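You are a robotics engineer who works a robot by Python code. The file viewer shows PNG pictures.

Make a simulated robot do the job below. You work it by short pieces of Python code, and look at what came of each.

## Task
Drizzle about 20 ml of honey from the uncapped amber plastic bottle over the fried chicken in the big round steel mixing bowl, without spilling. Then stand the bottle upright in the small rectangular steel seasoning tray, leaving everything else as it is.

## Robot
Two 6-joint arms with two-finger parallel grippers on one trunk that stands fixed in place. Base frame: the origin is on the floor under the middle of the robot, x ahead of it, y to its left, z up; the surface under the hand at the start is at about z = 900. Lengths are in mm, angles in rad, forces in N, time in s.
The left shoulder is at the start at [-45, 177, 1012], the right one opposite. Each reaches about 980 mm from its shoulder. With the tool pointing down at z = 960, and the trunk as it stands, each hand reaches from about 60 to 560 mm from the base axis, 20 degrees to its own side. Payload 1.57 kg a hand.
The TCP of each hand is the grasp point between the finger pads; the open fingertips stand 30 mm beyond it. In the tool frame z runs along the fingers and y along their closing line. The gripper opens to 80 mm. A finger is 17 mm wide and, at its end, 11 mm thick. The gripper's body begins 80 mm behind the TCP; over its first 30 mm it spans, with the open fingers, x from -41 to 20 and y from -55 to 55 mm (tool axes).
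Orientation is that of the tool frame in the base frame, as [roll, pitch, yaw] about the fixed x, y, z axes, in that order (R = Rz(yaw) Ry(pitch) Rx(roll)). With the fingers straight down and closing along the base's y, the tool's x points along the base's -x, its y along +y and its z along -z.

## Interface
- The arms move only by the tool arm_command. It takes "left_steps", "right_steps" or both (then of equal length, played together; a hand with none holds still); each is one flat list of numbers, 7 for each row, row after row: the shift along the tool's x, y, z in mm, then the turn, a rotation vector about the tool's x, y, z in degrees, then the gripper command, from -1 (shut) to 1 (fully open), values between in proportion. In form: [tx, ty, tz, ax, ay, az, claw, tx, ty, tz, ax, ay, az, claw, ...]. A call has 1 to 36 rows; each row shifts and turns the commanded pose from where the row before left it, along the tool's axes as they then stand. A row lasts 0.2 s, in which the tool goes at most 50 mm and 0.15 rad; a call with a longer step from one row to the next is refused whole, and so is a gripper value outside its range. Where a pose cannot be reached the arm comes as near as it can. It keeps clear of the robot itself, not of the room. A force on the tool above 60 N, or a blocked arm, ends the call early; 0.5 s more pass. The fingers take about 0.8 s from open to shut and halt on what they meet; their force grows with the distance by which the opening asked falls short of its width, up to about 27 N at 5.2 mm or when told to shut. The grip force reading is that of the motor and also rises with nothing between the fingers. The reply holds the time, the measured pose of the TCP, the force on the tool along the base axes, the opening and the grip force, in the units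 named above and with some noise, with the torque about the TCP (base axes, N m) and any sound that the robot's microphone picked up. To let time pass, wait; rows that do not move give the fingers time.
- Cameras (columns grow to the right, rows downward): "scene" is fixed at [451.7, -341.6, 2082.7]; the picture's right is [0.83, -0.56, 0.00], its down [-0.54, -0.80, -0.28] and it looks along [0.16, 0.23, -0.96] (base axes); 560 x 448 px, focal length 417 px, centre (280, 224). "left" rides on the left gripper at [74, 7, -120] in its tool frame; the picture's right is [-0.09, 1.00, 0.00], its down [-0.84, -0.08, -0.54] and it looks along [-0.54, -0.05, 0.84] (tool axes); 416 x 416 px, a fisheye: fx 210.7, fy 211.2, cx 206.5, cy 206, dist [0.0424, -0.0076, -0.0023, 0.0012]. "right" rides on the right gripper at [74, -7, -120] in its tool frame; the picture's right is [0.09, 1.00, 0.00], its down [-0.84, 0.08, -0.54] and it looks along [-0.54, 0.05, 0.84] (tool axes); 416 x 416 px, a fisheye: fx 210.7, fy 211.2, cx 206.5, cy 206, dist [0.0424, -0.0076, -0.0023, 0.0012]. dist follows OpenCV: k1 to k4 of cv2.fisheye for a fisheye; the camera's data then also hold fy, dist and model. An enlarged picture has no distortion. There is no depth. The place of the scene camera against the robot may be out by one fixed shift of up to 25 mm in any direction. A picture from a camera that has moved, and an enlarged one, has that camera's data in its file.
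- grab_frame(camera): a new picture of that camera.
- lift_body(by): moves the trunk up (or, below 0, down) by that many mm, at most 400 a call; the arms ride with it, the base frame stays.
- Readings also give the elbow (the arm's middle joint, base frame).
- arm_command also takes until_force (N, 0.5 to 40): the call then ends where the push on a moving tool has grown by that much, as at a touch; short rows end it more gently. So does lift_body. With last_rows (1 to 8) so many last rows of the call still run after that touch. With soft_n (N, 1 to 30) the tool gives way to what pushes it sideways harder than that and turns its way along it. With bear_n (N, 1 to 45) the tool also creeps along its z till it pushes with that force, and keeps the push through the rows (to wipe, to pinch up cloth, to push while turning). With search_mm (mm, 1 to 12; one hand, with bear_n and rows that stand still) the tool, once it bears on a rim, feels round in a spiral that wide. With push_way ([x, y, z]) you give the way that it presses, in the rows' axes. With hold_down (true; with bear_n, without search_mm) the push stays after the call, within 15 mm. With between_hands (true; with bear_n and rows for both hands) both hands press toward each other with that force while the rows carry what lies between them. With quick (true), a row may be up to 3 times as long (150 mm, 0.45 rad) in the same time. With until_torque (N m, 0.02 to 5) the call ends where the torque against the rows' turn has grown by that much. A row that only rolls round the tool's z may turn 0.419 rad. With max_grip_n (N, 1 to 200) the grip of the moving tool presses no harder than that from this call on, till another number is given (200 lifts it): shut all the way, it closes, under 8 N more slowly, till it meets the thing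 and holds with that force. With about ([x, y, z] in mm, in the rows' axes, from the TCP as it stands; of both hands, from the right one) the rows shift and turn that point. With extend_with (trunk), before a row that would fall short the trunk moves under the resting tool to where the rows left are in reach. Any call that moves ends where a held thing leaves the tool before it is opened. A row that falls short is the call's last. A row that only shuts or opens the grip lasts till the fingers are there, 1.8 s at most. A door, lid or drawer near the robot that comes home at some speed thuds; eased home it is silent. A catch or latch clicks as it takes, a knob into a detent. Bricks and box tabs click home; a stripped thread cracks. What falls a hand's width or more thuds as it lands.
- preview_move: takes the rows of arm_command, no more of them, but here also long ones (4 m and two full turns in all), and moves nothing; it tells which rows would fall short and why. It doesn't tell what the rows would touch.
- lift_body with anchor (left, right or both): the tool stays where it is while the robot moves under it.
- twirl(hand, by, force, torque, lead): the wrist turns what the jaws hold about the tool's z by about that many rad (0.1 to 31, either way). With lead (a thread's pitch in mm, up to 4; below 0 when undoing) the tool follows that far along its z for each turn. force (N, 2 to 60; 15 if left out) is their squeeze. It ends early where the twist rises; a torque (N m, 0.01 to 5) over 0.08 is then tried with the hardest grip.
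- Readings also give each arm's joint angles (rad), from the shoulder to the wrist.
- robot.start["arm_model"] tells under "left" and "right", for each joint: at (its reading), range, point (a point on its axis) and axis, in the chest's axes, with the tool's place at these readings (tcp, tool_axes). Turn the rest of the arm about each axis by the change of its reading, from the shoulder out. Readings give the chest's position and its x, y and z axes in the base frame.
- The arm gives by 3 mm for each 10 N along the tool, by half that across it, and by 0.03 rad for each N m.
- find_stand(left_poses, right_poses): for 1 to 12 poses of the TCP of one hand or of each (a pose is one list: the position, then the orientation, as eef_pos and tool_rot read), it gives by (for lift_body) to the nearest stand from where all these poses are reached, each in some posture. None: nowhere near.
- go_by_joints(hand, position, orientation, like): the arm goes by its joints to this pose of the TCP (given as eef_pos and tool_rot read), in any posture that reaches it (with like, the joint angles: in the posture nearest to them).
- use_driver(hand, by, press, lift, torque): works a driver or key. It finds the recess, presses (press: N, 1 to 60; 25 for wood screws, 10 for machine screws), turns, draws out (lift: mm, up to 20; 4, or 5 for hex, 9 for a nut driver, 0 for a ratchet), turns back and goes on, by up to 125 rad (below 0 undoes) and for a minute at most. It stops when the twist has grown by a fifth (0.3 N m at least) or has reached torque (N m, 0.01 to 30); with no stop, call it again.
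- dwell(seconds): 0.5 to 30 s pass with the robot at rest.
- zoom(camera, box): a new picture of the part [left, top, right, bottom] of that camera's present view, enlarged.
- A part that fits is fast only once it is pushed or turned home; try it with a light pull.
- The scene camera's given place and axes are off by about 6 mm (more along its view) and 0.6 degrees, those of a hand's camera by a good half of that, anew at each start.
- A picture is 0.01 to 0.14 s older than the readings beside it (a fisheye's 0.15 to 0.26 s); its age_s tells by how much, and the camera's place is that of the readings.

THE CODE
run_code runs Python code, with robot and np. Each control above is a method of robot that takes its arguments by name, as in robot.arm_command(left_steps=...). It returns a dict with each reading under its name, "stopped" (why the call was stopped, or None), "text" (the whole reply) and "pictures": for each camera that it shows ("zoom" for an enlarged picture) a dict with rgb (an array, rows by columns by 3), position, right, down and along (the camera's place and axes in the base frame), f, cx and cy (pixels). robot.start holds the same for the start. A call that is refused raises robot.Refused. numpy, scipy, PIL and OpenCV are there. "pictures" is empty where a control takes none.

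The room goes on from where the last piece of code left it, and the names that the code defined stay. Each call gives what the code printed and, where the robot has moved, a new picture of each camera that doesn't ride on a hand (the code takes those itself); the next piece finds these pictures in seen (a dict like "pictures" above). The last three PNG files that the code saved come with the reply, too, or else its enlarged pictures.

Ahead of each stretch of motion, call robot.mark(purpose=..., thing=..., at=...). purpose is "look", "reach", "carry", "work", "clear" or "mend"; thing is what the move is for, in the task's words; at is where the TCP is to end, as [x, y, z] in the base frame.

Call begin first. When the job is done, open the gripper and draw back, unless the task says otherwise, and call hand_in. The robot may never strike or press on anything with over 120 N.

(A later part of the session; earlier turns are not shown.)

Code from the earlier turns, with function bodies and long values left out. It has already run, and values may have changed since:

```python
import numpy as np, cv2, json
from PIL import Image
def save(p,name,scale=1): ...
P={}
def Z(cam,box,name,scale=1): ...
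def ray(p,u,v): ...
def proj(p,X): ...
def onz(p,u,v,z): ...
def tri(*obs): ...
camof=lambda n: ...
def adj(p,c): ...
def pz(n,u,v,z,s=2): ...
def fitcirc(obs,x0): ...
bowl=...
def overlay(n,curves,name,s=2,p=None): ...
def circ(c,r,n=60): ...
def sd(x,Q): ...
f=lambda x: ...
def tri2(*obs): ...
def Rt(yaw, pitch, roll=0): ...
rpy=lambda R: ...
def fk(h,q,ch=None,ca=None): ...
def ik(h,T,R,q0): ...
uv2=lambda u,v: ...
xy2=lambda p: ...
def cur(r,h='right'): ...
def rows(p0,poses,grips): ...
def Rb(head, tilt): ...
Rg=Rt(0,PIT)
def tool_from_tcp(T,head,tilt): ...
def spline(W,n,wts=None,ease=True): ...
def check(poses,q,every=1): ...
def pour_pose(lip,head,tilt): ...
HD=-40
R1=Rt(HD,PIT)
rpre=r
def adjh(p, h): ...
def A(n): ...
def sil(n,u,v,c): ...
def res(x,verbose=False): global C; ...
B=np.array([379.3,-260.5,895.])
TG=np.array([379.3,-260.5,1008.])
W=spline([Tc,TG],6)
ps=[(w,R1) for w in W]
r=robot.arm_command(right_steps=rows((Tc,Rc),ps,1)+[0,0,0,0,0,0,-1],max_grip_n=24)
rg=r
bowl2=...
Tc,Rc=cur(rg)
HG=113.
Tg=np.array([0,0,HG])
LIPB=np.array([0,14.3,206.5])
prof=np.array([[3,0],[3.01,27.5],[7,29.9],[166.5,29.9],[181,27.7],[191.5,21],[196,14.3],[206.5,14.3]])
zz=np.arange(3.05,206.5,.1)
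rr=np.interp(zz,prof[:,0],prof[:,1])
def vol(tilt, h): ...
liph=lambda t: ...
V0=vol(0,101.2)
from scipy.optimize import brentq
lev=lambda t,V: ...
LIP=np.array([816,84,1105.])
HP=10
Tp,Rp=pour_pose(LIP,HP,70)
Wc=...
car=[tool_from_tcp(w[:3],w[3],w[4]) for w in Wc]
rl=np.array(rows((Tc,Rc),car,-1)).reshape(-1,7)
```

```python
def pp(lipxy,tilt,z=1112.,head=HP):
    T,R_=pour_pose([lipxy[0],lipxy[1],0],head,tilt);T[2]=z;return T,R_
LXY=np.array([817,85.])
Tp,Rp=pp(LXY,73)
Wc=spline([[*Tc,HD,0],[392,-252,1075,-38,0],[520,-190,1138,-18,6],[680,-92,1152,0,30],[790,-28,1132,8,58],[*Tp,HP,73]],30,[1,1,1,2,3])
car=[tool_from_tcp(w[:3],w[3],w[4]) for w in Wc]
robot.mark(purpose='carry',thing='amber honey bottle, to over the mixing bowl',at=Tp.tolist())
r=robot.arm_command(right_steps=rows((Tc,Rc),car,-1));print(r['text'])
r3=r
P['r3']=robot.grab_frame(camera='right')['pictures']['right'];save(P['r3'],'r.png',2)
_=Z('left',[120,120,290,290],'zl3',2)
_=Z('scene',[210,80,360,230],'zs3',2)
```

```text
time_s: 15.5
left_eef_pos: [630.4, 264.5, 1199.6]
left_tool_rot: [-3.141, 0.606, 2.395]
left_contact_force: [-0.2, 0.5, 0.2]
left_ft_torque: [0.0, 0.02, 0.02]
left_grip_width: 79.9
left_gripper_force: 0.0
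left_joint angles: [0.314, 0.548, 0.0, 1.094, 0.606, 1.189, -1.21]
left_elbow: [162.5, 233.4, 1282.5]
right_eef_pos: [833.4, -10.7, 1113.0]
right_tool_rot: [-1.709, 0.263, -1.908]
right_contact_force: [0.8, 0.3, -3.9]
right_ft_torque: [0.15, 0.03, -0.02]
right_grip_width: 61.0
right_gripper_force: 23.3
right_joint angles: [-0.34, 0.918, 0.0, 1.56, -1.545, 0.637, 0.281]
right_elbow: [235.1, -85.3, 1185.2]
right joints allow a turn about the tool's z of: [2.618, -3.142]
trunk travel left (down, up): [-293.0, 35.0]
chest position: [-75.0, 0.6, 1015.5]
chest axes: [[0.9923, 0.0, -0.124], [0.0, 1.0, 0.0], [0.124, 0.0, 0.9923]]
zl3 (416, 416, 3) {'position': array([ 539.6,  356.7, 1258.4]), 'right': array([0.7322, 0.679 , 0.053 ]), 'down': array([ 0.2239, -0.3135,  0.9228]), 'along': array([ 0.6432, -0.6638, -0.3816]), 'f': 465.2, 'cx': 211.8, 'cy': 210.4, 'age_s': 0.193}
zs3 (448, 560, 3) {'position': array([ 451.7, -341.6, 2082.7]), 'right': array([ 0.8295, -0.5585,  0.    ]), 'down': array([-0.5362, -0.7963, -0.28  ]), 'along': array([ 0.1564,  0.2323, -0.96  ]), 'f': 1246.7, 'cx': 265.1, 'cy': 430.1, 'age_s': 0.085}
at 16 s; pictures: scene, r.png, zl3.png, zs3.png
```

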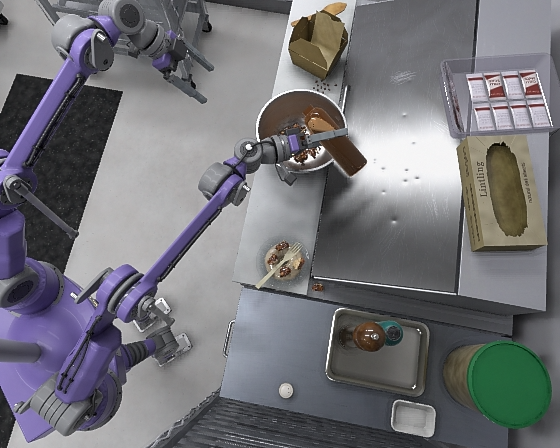

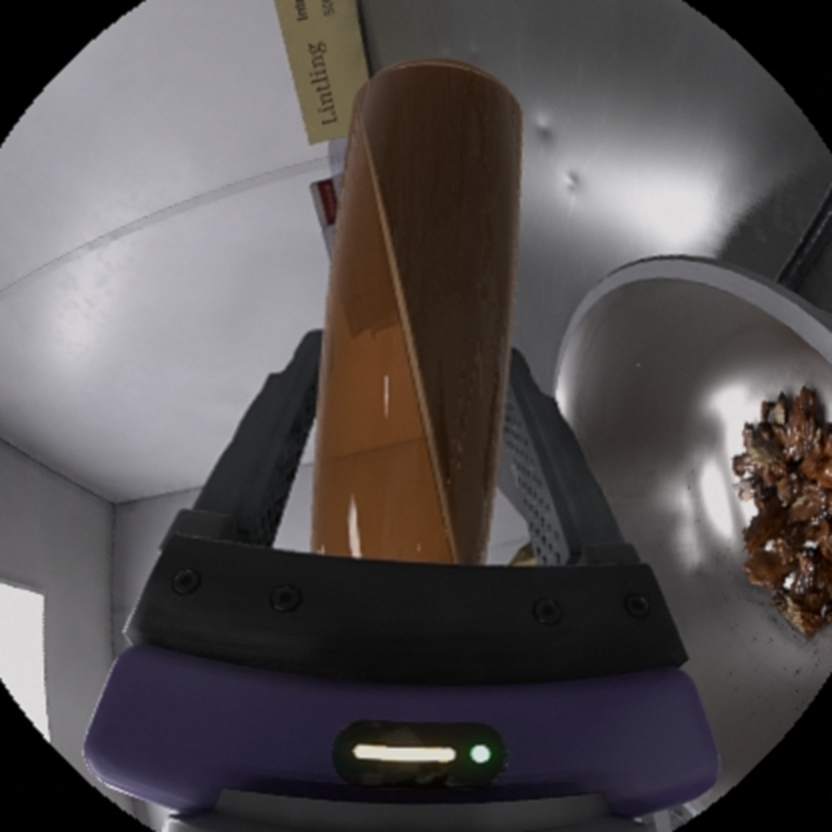

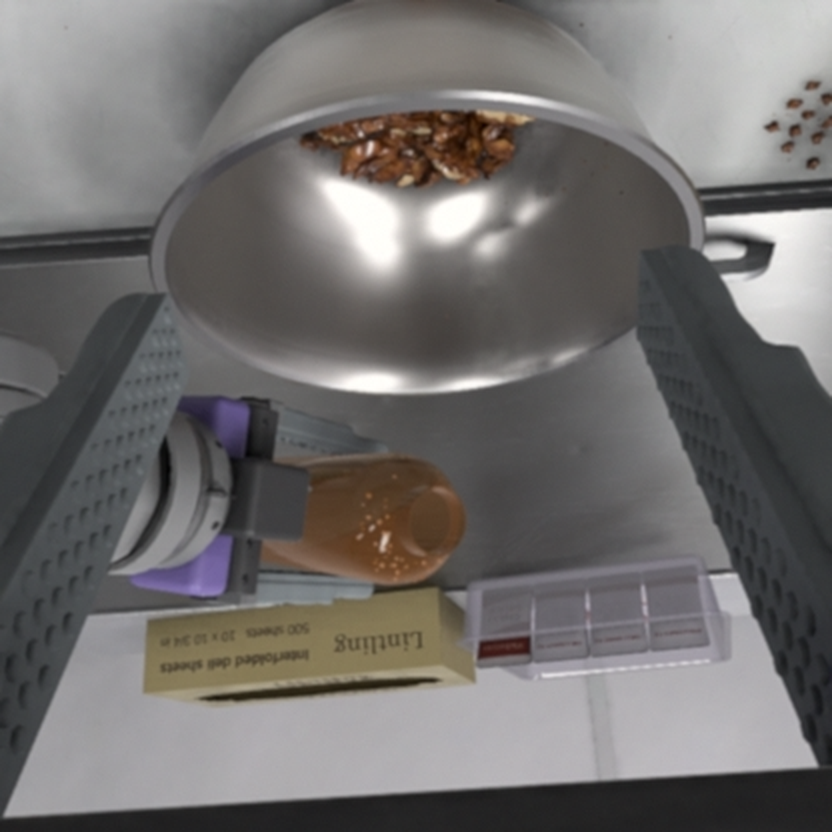

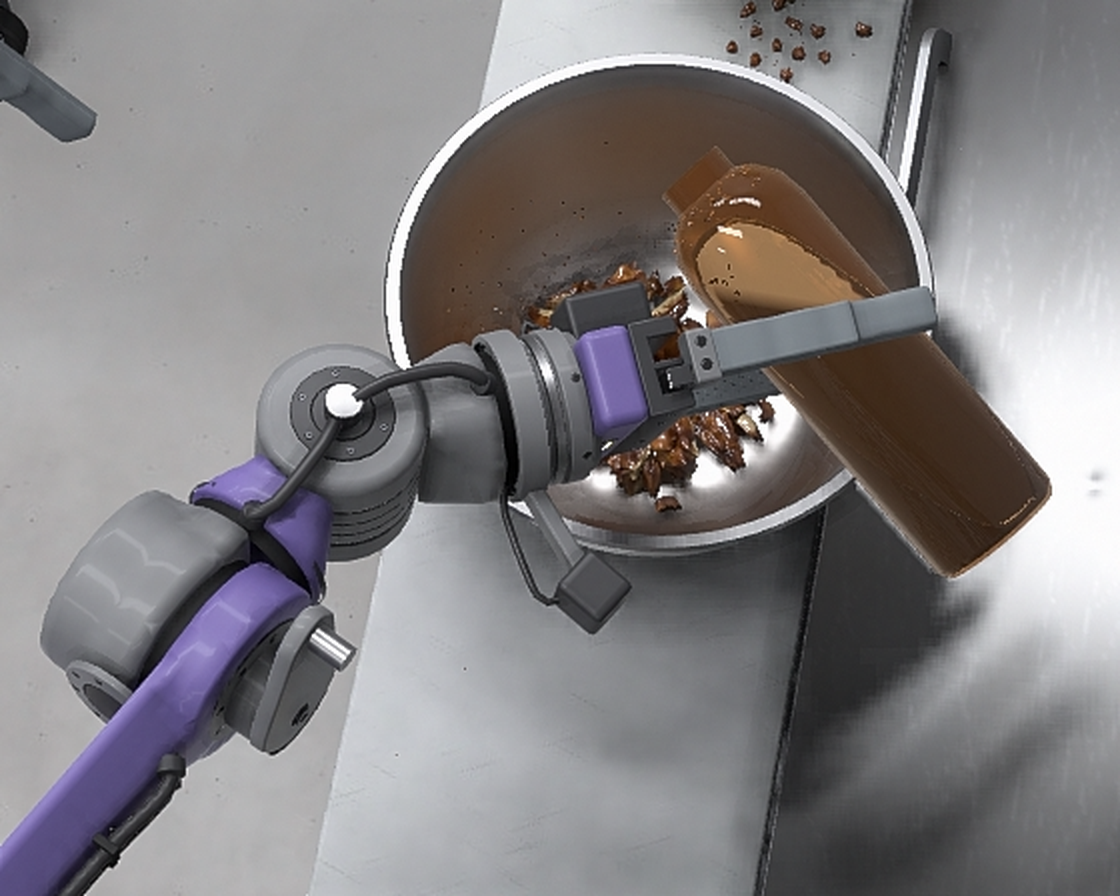

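```python
from scipy.ndimage import map_coordinates, gaussian_filter1d
def camM(p): return np.c_[p['right'],p['down'],p['along']]
pg=A('zr2');Mg=camM(pg)
Rb0=Rb(HD,0);Ob0=B+Rb0@np.array([0,-0.65,0])
Rcb=np.linalg.inv(Mg)@Rb0;Ocb=np.linalg.inv(Mg)@(Ob0-pg['position'])   # bottle frame in the camera's frame
def b2px(p,Q):
    X=Q@Rcb.T+Ocb;return np.c_[p['cx']+p['f']*X[:,0]/X[:,2],p['cy']+p['f']*X[:,1]/X[:,2]]
AS=np.arange(50,156,1.5);SS=np.arange(-24,24,.1)
def unroll(p):
    a,s=np.meshgrid(AS,SS,indexing='ij');Q=np.c_[-np.sqrt(29.9**2-s.ravel()**2),s.ravel(),a.ravel()]
    uv=b2px(p,Q);g=np.array(p['rgb'],float)[:,:,0]
    return map_coordinates(g,[uv[:,1],uv[:,0]],order=1,mode='nearest').reshape(a.shape)
Htab={}
def gauge(p,tg,Vg,dbg=False):
    U=unroll(p);D=-gaussian_filter1d(np.log(U+5),2.5,axis=1,order=1)
    t=np.radians(tg);s0=(AS*np.cos(t)-lev(tg,Vg))/np.sin(t)
    best=None
    dd=np.arange(-5,5,.05)
    for k in np.arange(-.05,.0501,.002):
        S=(s0+k*(AS-100))[:,None]+dd[None,:]
        sc=map_coordinates(D,[np.repeat(np.arange(len(AS)),len(dd)),((S-SS[0])/.1).ravel()],order=1).reshape(S.shape).mean(0)
        i=sc.argmax()
        if best is None or sc[i]>best[0]:best=(sc[i],S[:,i])
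    Sl=best[1];pts=[]
    for i,s in enumerate(Sl):
        j=int(round((s-SS[0])/.1));w=np.clip(D[i,max(j-6,0):j+7],0,None)**2
        if w.sum()>0 and 6<=j<len(SS)-7:pts.append((AS[i],(w*SS[j-6:j+7]).sum()/w.sum()))
    pts=np.array(pts);c=np.polyfit(pts[:,0],pts[:,1],1);e=pts[:,1]-np.polyval(c,pts[:,0]);k=np.abs(e)<2*e.std()+.02
    c=np.polyfit(pts[k,0],pts[k,1],1)
    te=np.degrees(np.arctan2(1,c[0]));h=-c[1]*np.sin(np.radians(te))
    return dict(V=round(vol(te,h),1),tilt=round(te,2),head=round(h-liph(te),2),s100=round(np.polyval(c,100),2),sd=round(e.std(),2),q=round(best[0],4))
BOX=[140,90,280,275]
def tilt_of(r):
    T,R_=cur(r);up=(R_@Rg.T)[:,2];return np.degrees(np.arccos(up[2]))
import time
for i in range(3):
    t0=time.time();z=robot.zoom(camera='right',box=BOX);p=z['pictures']['zoom'];t1=time.time();print(gauge(p,73,V0),round(t1-t0,2),round(time.time()-t1,2),z['text'][:80])
print(tilt_of(r3))
P['zr3']=p;save(p,'g.png',2)
U=unroll(p);Image.fromarray(np.clip(U*1.8,0,255).astype(np.uint8)).resize((960,710)).save('u.png')
_=Z('left',[185,195,245,255],'zl3m',2)
```

```text
{'V': 281.0, 'tilt': np.float64(73.06), 'head': np.float64(-16.18), 's100': np.float64(-1.23), 'sd': np.float64(0.04), 'q': np.float64(0.0719)} 1.19 0.08 2.02 times; it has an f, cx and cy of its own
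{'V': 281.0, 'tilt': np.float64(73.06), 'head': np.float64(-16.17), 's100': np.float64(-1.23), 'sd': np.float64(0.04), 'q': np.float64(0.072)} 0.54 0.13 2.02 times; it has an f, cx and cy of its own
{'V': 280.9, 'tilt': np.float64(73.06), 'head': np.float64(-16.19), 's100': np.float64(-1.22), 'sd': np.float64(0.04), 'q': np.float64(0.0728)} 0.43 0.13 2.02 times; it has an f, cx and cy of its own
73.02227762466839
zl3m (416, 416, 3) {'position': array([ 539.6,  356.7, 1258.4]), 'right': array([0.7322, 0.679 , 0.053 ]), 'down': array([ 0.2239, -0.3135,  0.9228]), 'along': array([ 0.6432, -0.6638, -0.3816]), 'f': 1425.2, 'cx': 148.3, 'cy': 75.4, 'age_s': 0.193}
at 16 s; pictures: g.png, u.png, zl3m.png
```

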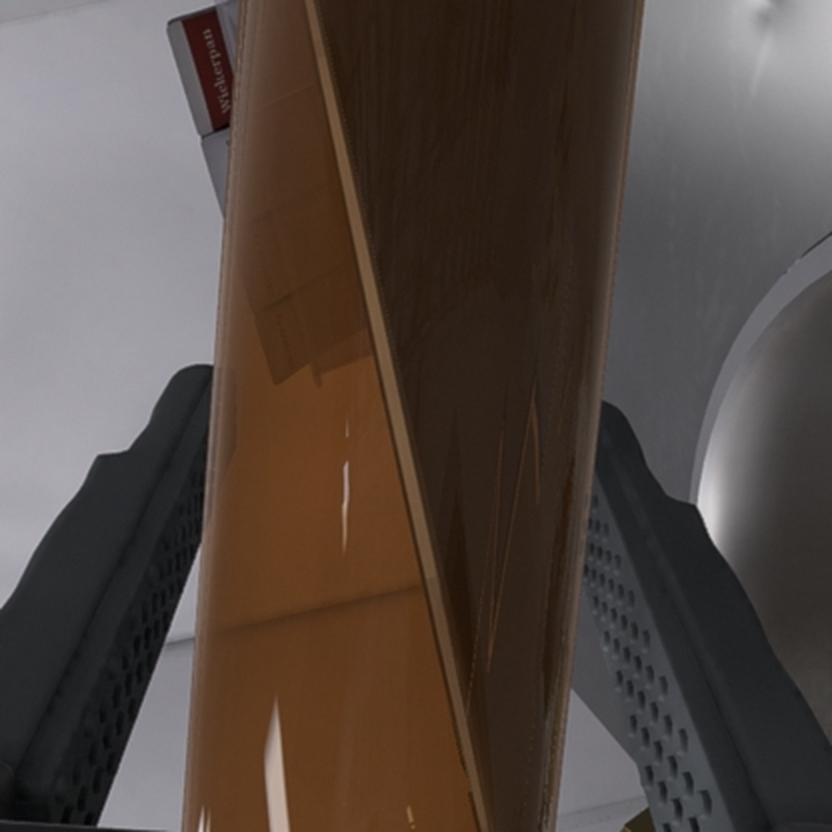

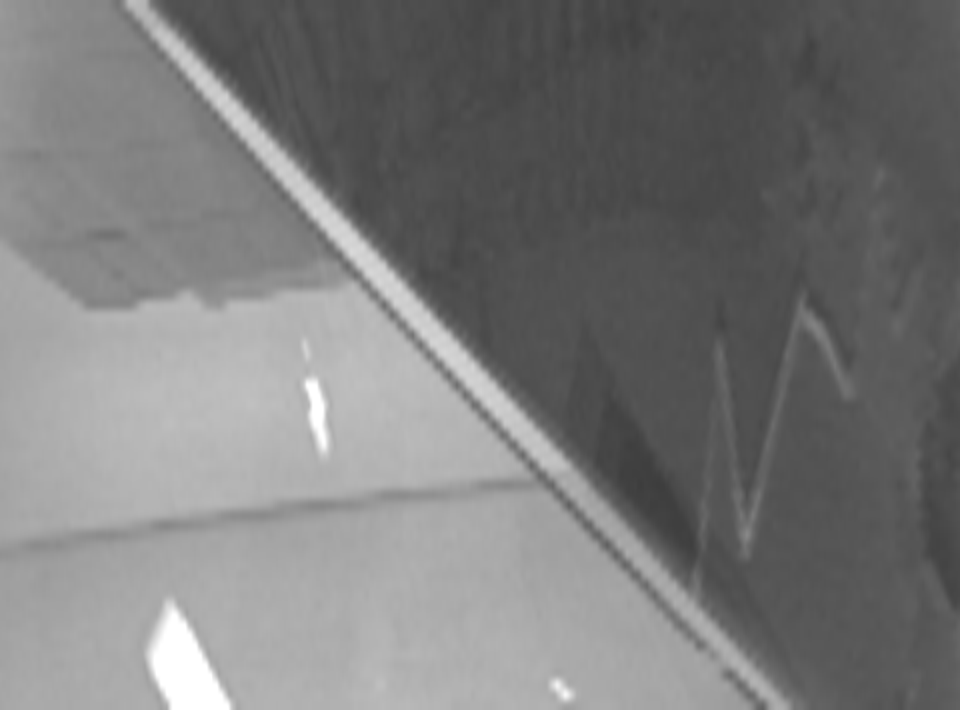

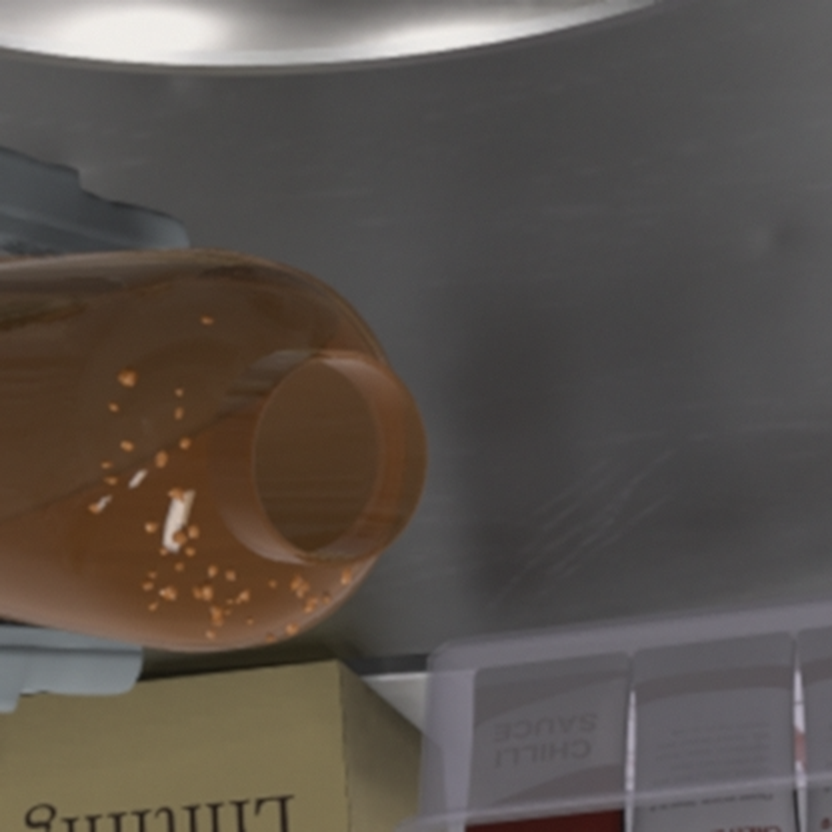

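```python
cmd=car[-1];state=dict(x=817.,y=85.,t=73.)
def go(x,y,t,n,z=1112.):
    global cmd
    W=spline([[state['x'],state['y'],state['t']],[x,y,t+1e-6]],n,ease=n>2)
    ps=[pp(w[:2],w[2],z) for w in W]
    r=robot.arm_command(right_steps=rows(cmd,ps,-1));cmd=ps[-1];state.update(x=x,y=y,t=t);return r
def G(tg,Vg):
    z=robot.zoom(camera='right',box=BOX);p=z['pictures']['zoom'];g=gauge(p,tg,Vg);return {k:float(v) for k,v in g.items()},p
robot.mark(purpose='work',thing='honey over the fried chicken',at=pp([800,87],80.5)[0].tolist())
r=go(800,87,80.5,5);print(r['time_s'],r['right_eef_pos'],tilt_of(r),r['right_contact_force'])
for i in range(4):
    g,p=G(80.5,281);print(g)
save(p,'g.png',2)
_=Z('left',[185,195,245,255],'zl3m',2)
```

```text
16.8 [817.1, -10.0, 1112.2] 80.18167656485119 [1.2, 0.1, -4.2]
{'V': 305.4, 'tilt': 78.35, 'head': -3.76, 's100': -3.82, 'sd': 0.21, 'q': 0.0267}
{'V': 304.2, 'tilt': 78.38, 'head': -3.83, 's100': -3.7, 'sd': 0.21, 'q': 0.0267}
{'V': 304.7, 'tilt': 78.44, 'head': -3.66, 's100': -3.75, 'sd': 0.21, 'q': 0.0294}
{'V': 302.5, 'tilt': 78.29, 'head': -4.16, 's100': -3.53, 'sd': 0.19, 'q': 0.0291}
zl3m (416, 416, 3) {'position': array([ 539.6,  356.8, 1258.4]), 'right': array([0.7322, 0.679 , 0.0529]), 'down': array([ 0.2239, -0.3135,  0.9229]), 'along': array([ 0.6432, -0.6639, -0.3815]), 'f': 1425.2, 'cx': 148.3, 'cy': 75.4, 'age_s': 0.186}
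at 18 s; pictures: scene, g.png, zl3m.png
```

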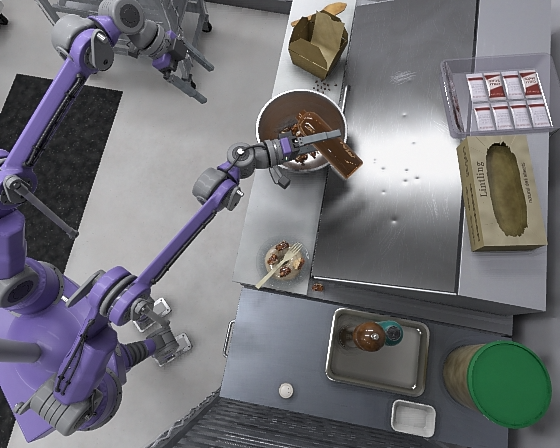

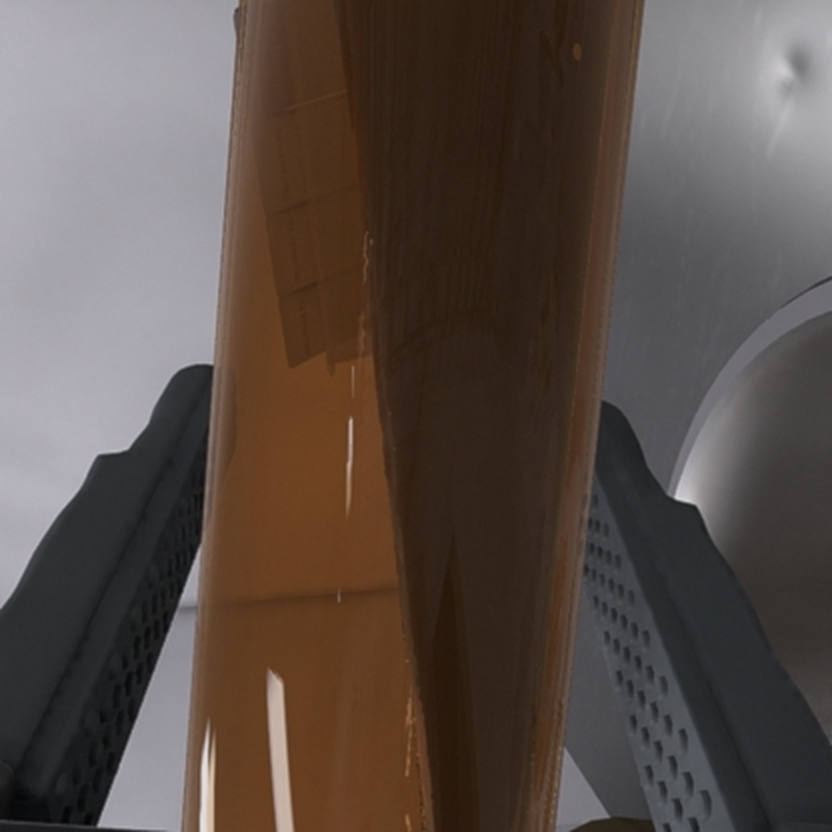

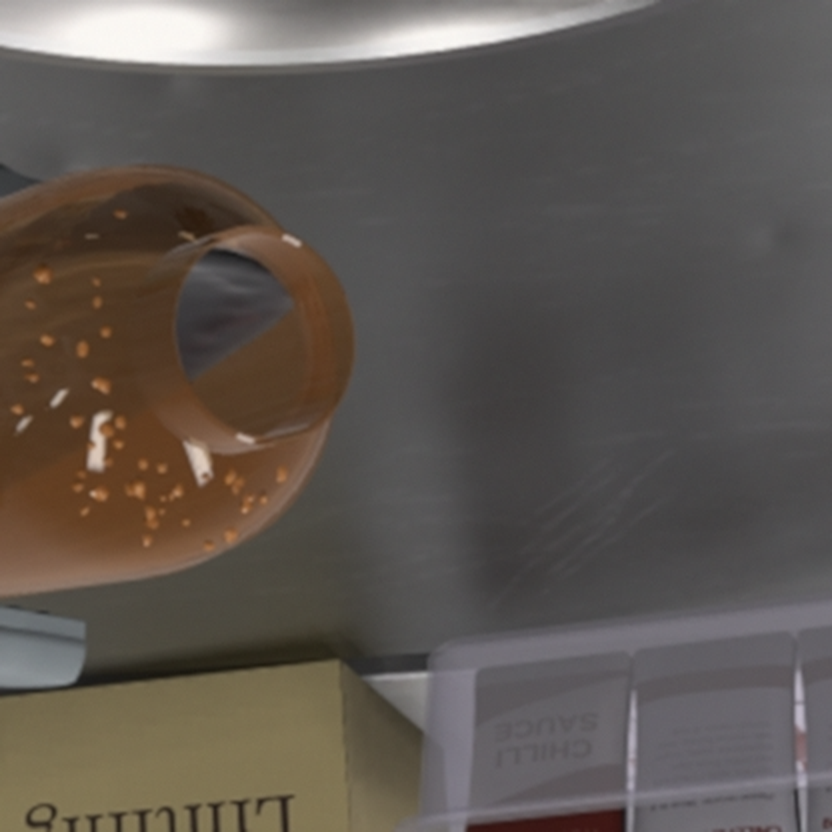

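```python
g,p=G(80.2,281);print(g);P['zr4']=p
U=unroll(p);im=np.array(Image.fromarray(np.clip((U-30)*2.6,0,255).astype(np.uint8)).resize((960,710)).convert('RGB')).copy()
t=np.radians(80.2);s0=(AS*np.cos(t)-lev(80.2,281))/np.sin(t)
for i in range(0,len(AS),4):cv2.circle(im,(int((s0[i]+24)*20),i*10+5),2,(255,0,0),-1)
Image.fromarray(im).save('u.png')
z=robot.zoom(camera='right',box=[170,140,245,215])['pictures']['zoom']
Image.fromarray(np.clip(np.array(z['rgb'],float)*2,0,255).astype(np.uint8)).resize((832,832),Image.LANCZOS).save('g2.png')
_=Z('scene',[280,100,370,190],'zs4',2)
```

```text
{'V': 306.5, 'tilt': 79.42, 'head': -1.65, 's100': -3.92, 'sd': 0.23, 'q': 0.027}
zs4 (448, 560, 3) {'position': array([ 451.7, -341.6, 2082.7]), 'right': array([ 0.8295, -0.5585,  0.    ]), 'down': array([-0.5362, -0.7963, -0.28  ]), 'along': array([ 0.1564,  0.2323, -0.96  ]), 'f': 2077.8, 'cx': 56.0, 'cy': 617.2, 'age_s': 0.074}
at 22 s; pictures: u.png, g2.png, zs4.png
```

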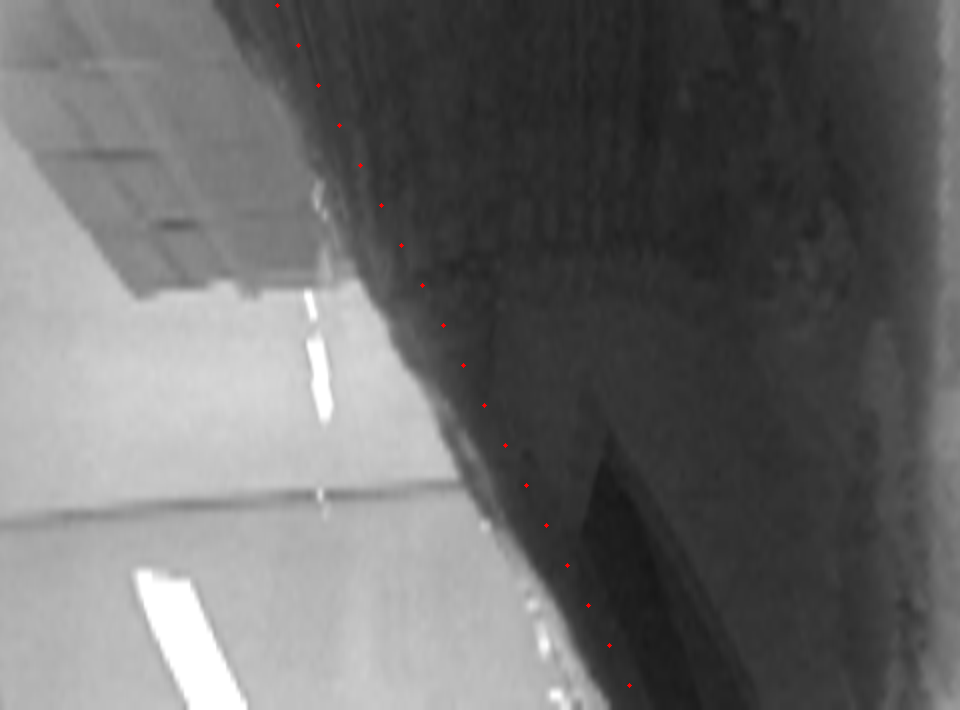

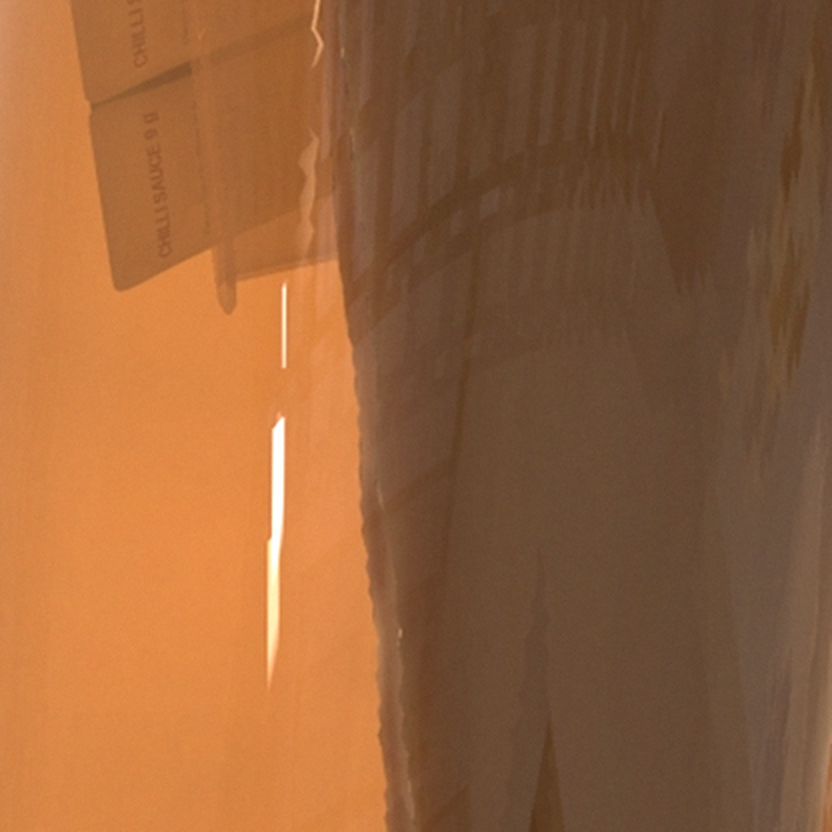

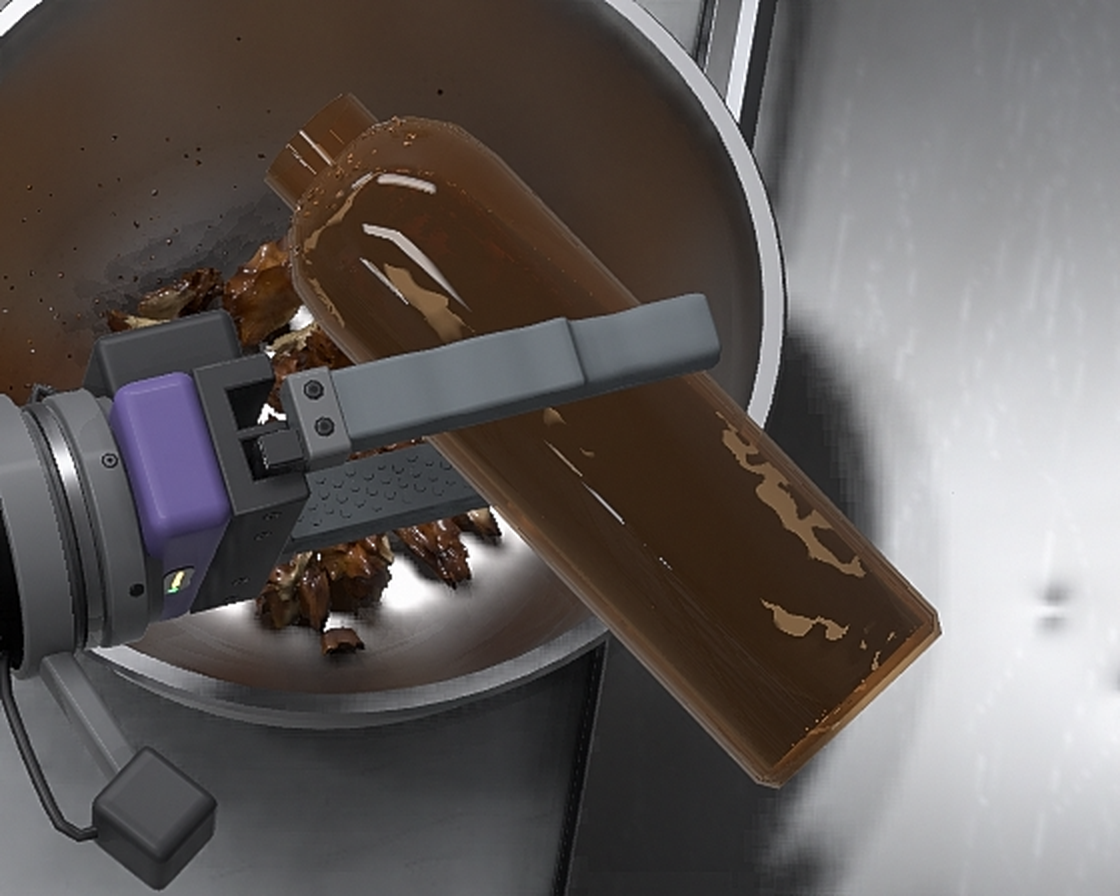

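```python
BOX=[140,80,280,277]
A2=np.arange(14,178,2.);S2=np.arange(-27,20,.1);XF=22.
def unroll2(p):
    a,s=np.meshgrid(A2,S2,indexing='ij');Q=np.c_[np.full(a.size,XF),s.ravel(),a.ravel()]
    uv=b2px(p,Q);im=np.array(p['rgb'],np.float32);g=im[:,:,0]-1.0*im[:,:,2]
    return map_coordinates(g,[uv[:,1],uv[:,0]],order=1,mode='nearest').reshape(a.shape)
def gauge2(p,tg,Vg=275,dbg=None):
    U=unroll2(p);t=np.radians(tg);s0=(A2*np.cos(t)-lev(tg,Vg))/np.sin(t)
    D=-gaussian_filter1d(np.log(np.clip(U,8,None)),5,axis=1,order=1)
    D=np.clip(D,0,.03);D[np.abs(S2[None,:]-s0[:,None])>11]=-1
    # smooth best path through the edge map
    n,m=D.shape;acc=D[0].copy();back=np.zeros((n,m),int);sh=np.arange(-3,11)
    for i in range(1,n):
        cand=np.stack([np.roll(acc,k)-0.0004*(k-(s0[i]-s0[i-1])*10)**2 for k in sh]);b=cand.argmax(0);back[i]=sh[b];acc=cand.max(0)+D[i]
    j=acc.argmax();path=np.zeros(n,int)
    for i in range(n-1,-1,-1):path[i]=j;j=(j-back[i,j])%m
    s=S2[path];q=D[np.arange(n),path];w=np.clip(q,1e-3,.015)
    c=np.polyfit(A2-100,s,3,w=w)
    for _ in range(3):
        e=s-np.polyval(c,A2-100);c=np.polyfit(A2-100,s,3,w=w/np.sqrt(1+(e/.4)**2))
    za=np.clip(zz,A2[0],A2[-1]);sz=np.polyval(c,za-100)+np.polyval(np.polyder(c),za-100)*(zz-za)
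    d=np.clip(-sz/rr,-1,1);V=float((rr**2*(np.pi/2+np.arcsin(d)+d*np.sqrt(1-d*d))).sum()*.1/1000)
    if dbg:
        im=np.array(Image.fromarray(np.clip(U*2.2,0,255).astype(np.uint8)).resize((m*2,n*8)).convert('RGB')).copy()
        for i in range(n):
            cv2.circle(im,(path[i]*2,i*8+4),1,(255,0,0),-1)
        Image.fromarray(im).save(dbg)
    return dict(V=round(V,1),s=np.polyval(c,np.array([20,60,100,140,175])-100).round(1).tolist(),sd=round(float(e.std()),2),q=round(float(q.mean()),4))
print('73deg',gauge2(P['zr3'],73))
print('earlier',gauge2(P['zr4'],80.2))
for i in range(4):
    z=robot.zoom(camera='right',box=BOX);p=z['pictures']['zoom'];t1=time.time();print(gauge2(p,80.2,dbg='u.png' if i==3 else None),round(time.time()-t1,2))
print({k:v for k,v in z.items() if k!='pictures'})
save(p,'g.png',2)
_=Z('left',[165,140,255,250],'zl5',2)
```

```text
73deg {'V': 265.7, 's': [-22.7, -10.8, 1.6, 12.2, 18.4], 'sd': 0.73, 'q': 0.0259}
earlier {'V': 295.1, 's': [-17.6, -9.5, -3.2, 3.6, 11.8], 'sd': 0.4, 'q': 0.0235}
{'V': 295.3, 's': [-18.2, -9.5, -3.1, 3.7, 12.2], 'sd': 0.45, 'q': 0.023} 0.1
{'V': 296.1, 's': [-18.3, -9.6, -3.1, 3.7, 11.8], 'sd': 0.43, 'q': 0.0231} 0.06
{'V': 296.1, 's': [-18.3, -9.6, -3.1, 3.7, 11.8], 'sd': 0.43, 'q': 0.0226} 0.07
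{'V': 296.0, 's': [-18.4, -9.6, -3.1, 3.7, 12.0], 'sd': 0.36, 'q': 0.0229} 0.16
{'stopped': None, 'text': '1.87 times; it has an f, cx and cy of its own', '1.87 times; it has an f, cx and cy of its own': ''}
zl5 (416, 416, 3) {'position': array([ 539.6,  356.7, 1258.4]), 'right': array([0.7323, 0.6789, 0.053 ]), 'down': array([ 0.2239, -0.3135,  0.9229]), 'along': array([ 0.6431, -0.6639, -0.3816]), 'f': 768.3, 'cx': 194.3, 'cy': 251.1, 'age_s': 0.215}
at 27 s; pictures: u.png, g.png, zl5.png
```

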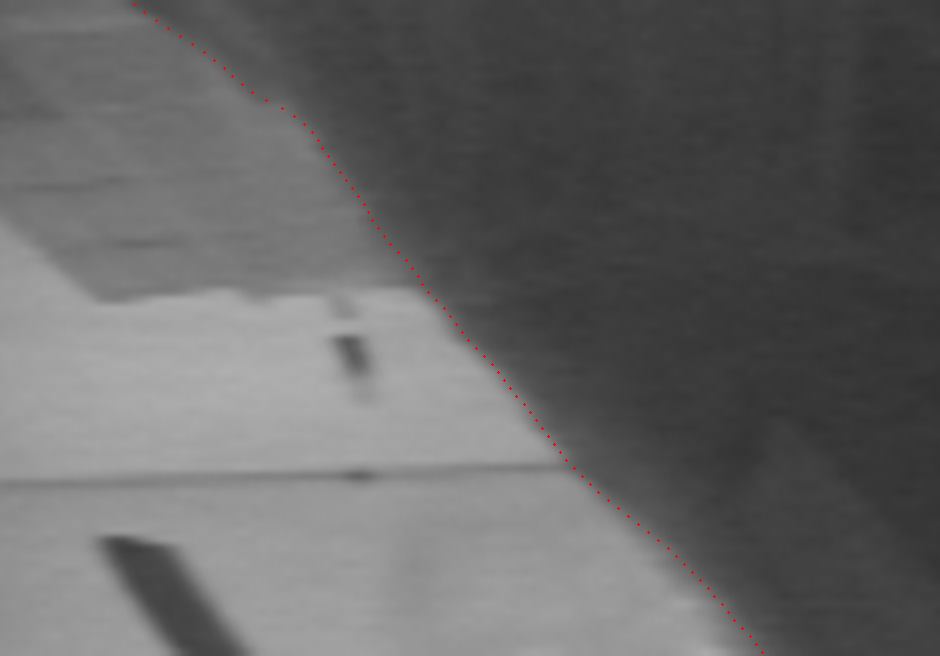

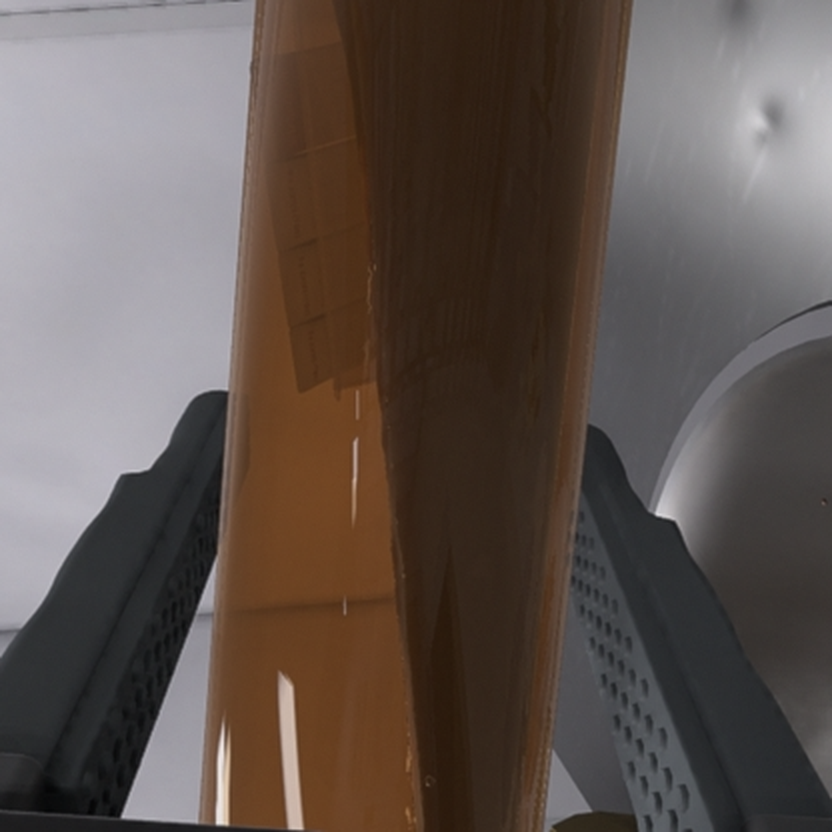

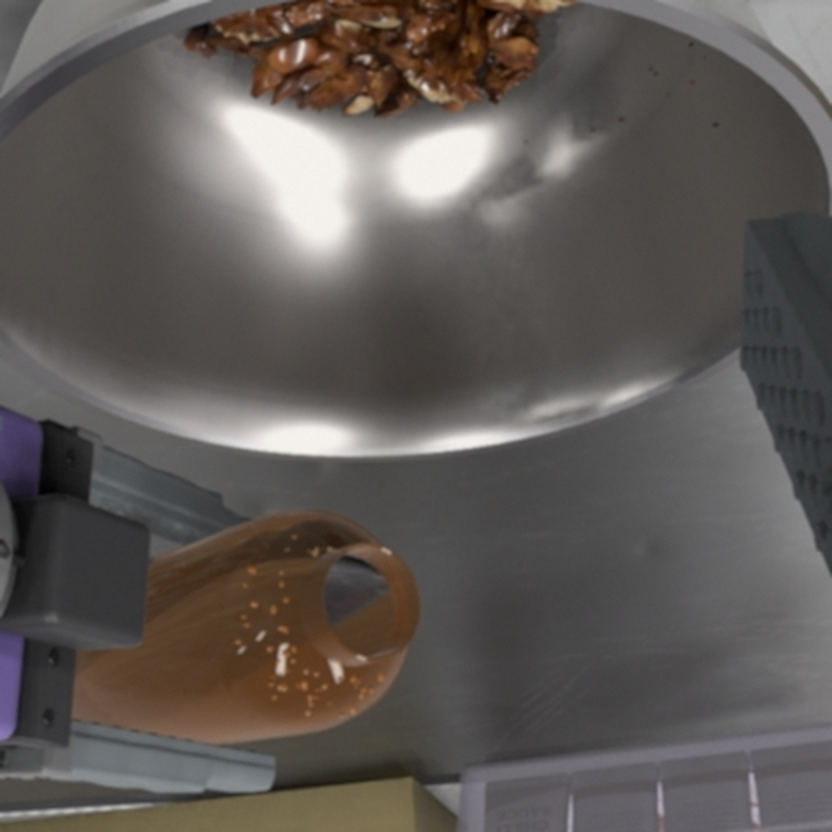

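```python
WB=[]
for i in range(3):
    r=robot.dwell(seconds=2)
    if i==0: print(r['text'])
    WB.append(r);print({k:v for k,v in r.items() if 'force' in k or 'torque' in k or k=='time_s'})
p=robot.zoom(camera='right',box=BOX)['pictures']['zoom'];print(gauge2(p,80.2))
```

```text
time_s: 31.5
left_eef_pos: [630.4, 264.6, 1199.6]
left_tool_rot: [-3.141, 0.606, 2.395]
left_contact_force: [-0.6, -0.3, -0.5]
left_mean force: [-0.08, 0.01, 0.1]
left_ft_torque: [0.02, 0.0, -0.02]
left_grip_width: 79.9
left_gripper_force: 0.0
left_joint angles: [0.314, 0.548, 0.0, 1.094, 0.606, 1.189, -1.21]
left_elbow: [162.5, 233.4, 1282.5]
right_eef_pos: [815.6, -9.2, 1111.3]
right_tool_rot: [-1.649, 0.143, -1.891]
right_contact_force: [0.4, -0.1, -4.3]
right_mean force: [-0.17, 0.14, -4.1]
right_ft_torque: [0.11, 0.04, -0.01]
right_grip_width: 61.0
right_gripper_force: 24.2
right_joint angles: [-0.354, 0.859, 0.0, 1.656, -1.637, 0.663, 0.234]
right_elbow: [222.7, -86.1, 1205.3]
trunk travel left (down, up): [-293.0, 35.0]
chest position: [-74.9, 0.6, 1015.5]
chest axes: [[0.9923, 0.0, -0.1241], [0.0, 1.0, 0.0], [0.1241, 0.0, 0.9923]]
{'time_s': 31.5, 'left_contact_force': [-0.6, -0.3, -0.5], 'left_mean force': [-0.08, 0.01, 0.1], 'left_ft_torque': [0.02, 0.0, -0.02], 'left_gripper_force': 0.0, 'right_contact_force': [0.4, -0.1, -4.3], 'right_mean force': [-0.17, 0.14, -4.1], 'right_ft_torque': [0.11, 0.04, -0.01], 'right_gripper_force': 24.2}
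{'time_s': 33.6, 'left_contact_force': [0.3, 0.0, -0.4], 'left_mean force': [0.22, 0.01, 0.11], 'left_ft_torque': [0.01, 0.02, -0.03], 'left_gripper_force': 0.0, 'right_contact_force': [0.2, 0.8, -3.4], 'right_mean force': [0.11, 0.11, -3.96], 'right_ft_torque': [0.12, 0.0, 0.01], 'right_gripper_force': 24.1}
{'time_s': 35.7, 'left_contact_force': [-0.7, -0.3, 0.4], 'left_mean force': [-0.07, 0.01, 0.16], 'left_ft_torque': [-0.02, 0.02, -0.01], 'left_gripper_force': 0.1, 'right_contact_force': [0.5, 0.5, -3.9], 'right_mean force': [0.05, -0.03, -4.08], 'right_ft_torque': [0.1, 0.03, -0.02], 'right_gripper_force': 24.1}
{'V': 296.3, 's': [-18.4, -9.7, -3.2, 3.7, 12.0], 'sd': 0.4, 'q': 0.0227}
at 36 s; pictures: scene, 099_zoom.png
```

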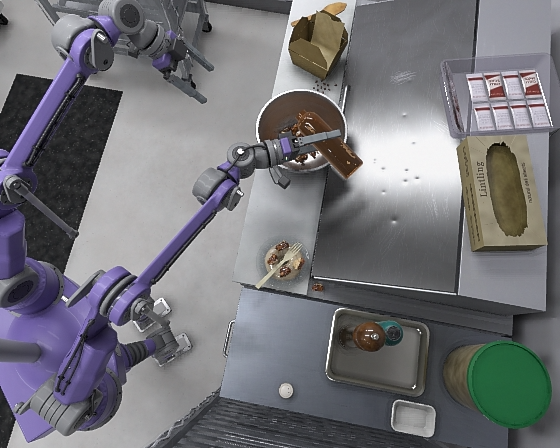

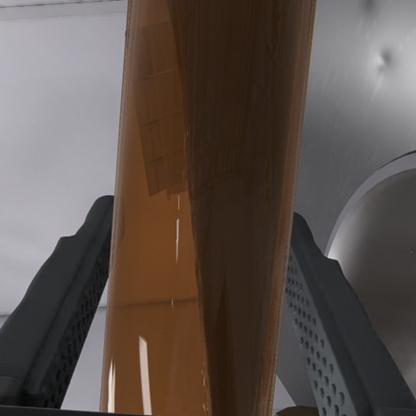

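```python
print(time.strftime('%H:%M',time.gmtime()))
LBOX=[165,140,255,250]
def lipnow(r):
    T,R_=cur(r);return T+R_@Rg.T@(LIPB-Tg)
def stream(p,lip):
    pa=adjh(p,'left');zs=np.arange(-75,-30,1.5);w=np.arange(-25,25,.25);e=np.array([.73,.68,0])
    Q=np.array([lip+[0,0,z]+k*e for z in zs for k in w]);uv=proj(pa,Q);im=np.array(p['rgb'],np.float32)
    d=map_coordinates(im[:,:,0]-im[:,:,2],[uv[:,1],uv[:,0]],order=1).reshape(len(zs),-1)
    return round(float(((d-np.median(d,axis=1,keepdims=True))>12).sum(1).mean()*.25),1)
VB=296.1;LOG=[];FR=[]
def sense(r,tag=''):
    t=tilt_of(r)
    p=robot.zoom(camera='right',box=BOX)['pictures']['zoom'];g=gauge2(p,t,270)
    pl=robot.zoom(camera='left',box=LBOX)['pictures']['zoom'];w=stream(pl,lipnow(r))
    LOG.append((r['time_s'],round(t,2),round(VB-g['V'],1),w,g['s'],g['sd']));FR.append((p,pl));print(tag,LOG[-1]);return VB-g['V'],w
robot.mark(purpose='work',thing='honey over the fried chicken',at=pp([830,87],80.5)[0].tolist())
try:
    r=go(802,87,84.5,3);hist=[];seen_n=0;dx=3.
    for i in range(26):
        v,w=sense(r);hist.append((r['time_s'],v))
        if w>0.7: seen_n+=1
        k=max(0,len(hist)-3);rate=(v-hist[k][1])/max(hist[-1][0]-hist[k][0],.5)
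        if (v+max(rate,0)*1.0>=15 and (seen_n or v>12)) or seen_n>=12 or r['stopped']: break
        t=state['t']
        if not seen_n and v<5: t+=0.7
        elif rate<1.0 and seen_n>1: t+=0.5
        if state['x']>=838: dx=-3.
        if state['x']<=800: dx=3.
        r=go(state['x']+dx,87,min(t,92),1)
finally:
    r=go(state['x'],87,80.5,2)
for i in range(3):
    sense(r,'back');r=robot.dwell(seconds=0.7)
sense(r,'back')
def sheet(k,name,idx):
    ims=[np.array(FR[i][k]['rgb'],np.uint8) for i in idx]
    while len(ims)%4:ims.append(ims[0]*0)
    Image.fromarray(np.vstack([np.hstack(ims[i:i+4]) for i in range(0,len(ims),4)])).save(name)
idx=np.unique(np.linspace(0,len(FR)-1,12).round().astype(int));print(idx)
sheet(0,'sr.png',idx);sheet(1,'sl.png',idx)
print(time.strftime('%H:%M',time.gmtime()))
```

```text
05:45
 (36.8, np.float64(84.46), 7.4, 0.0, [-12.7, -8.7, -3.3, 3.3, 9.9], 0.22)
 (37.6, np.float64(84.41), 4.8, 0.0, [-11.5, -7.2, -3.3, 1.6, 7.4], 0.33)
 (38.5, np.float64(85.05), -8.1, 0.0, [-12.6, -7.4, -3.3, 0.5, 4.1], 0.35)
 (39.6, np.float64(86.02), -4.6, 0.0, [-10.6, -6.7, -3.2, 0.3, 3.3], 0.2)
 (40.4, np.float64(86.43), -1.1, 0.5, [-9.8, -5.9, -2.8, 0.1, 3.0], 0.25)
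 (41.4, np.float64(87.07), -0.9, 0.4, [-8.4, -5.2, -2.9, -0.7, 2.0], 0.34)
 (42.3, np.float64(87.95), 6.5, 0.9, [-7.3, -4.0, -2.2, -0.5, 2.0], 0.26)
 (43.1, np.float64(87.95), 10.9, 1.6, [-5.8, -3.0, -1.9, -0.7, 1.5], 0.31)
back (44.2, np.float64(80.57), 8.4, 0.8, [-9.4, -4.2, -1.7, 0.4, 3.5], 0.31)
back (45.2, np.float64(80.57), 6.2, 0.3, [-15.0, -7.5, -1.8, 3.3, 8.2], 0.35)
back (46.3, np.float64(80.57), 8.2, 0.0, [-15.9, -8.1, -2.0, 4.0, 10.3], 0.35)
back (47.4, np.float64(80.57), 8.9, 0.0, [-16.2, -8.2, -2.0, 4.2, 10.8], 0.36)
[ 0  1  2  3  4  5  6  7  8  9 10 11]
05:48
at 48 s; pictures: scene, sr.png, sl.png
```

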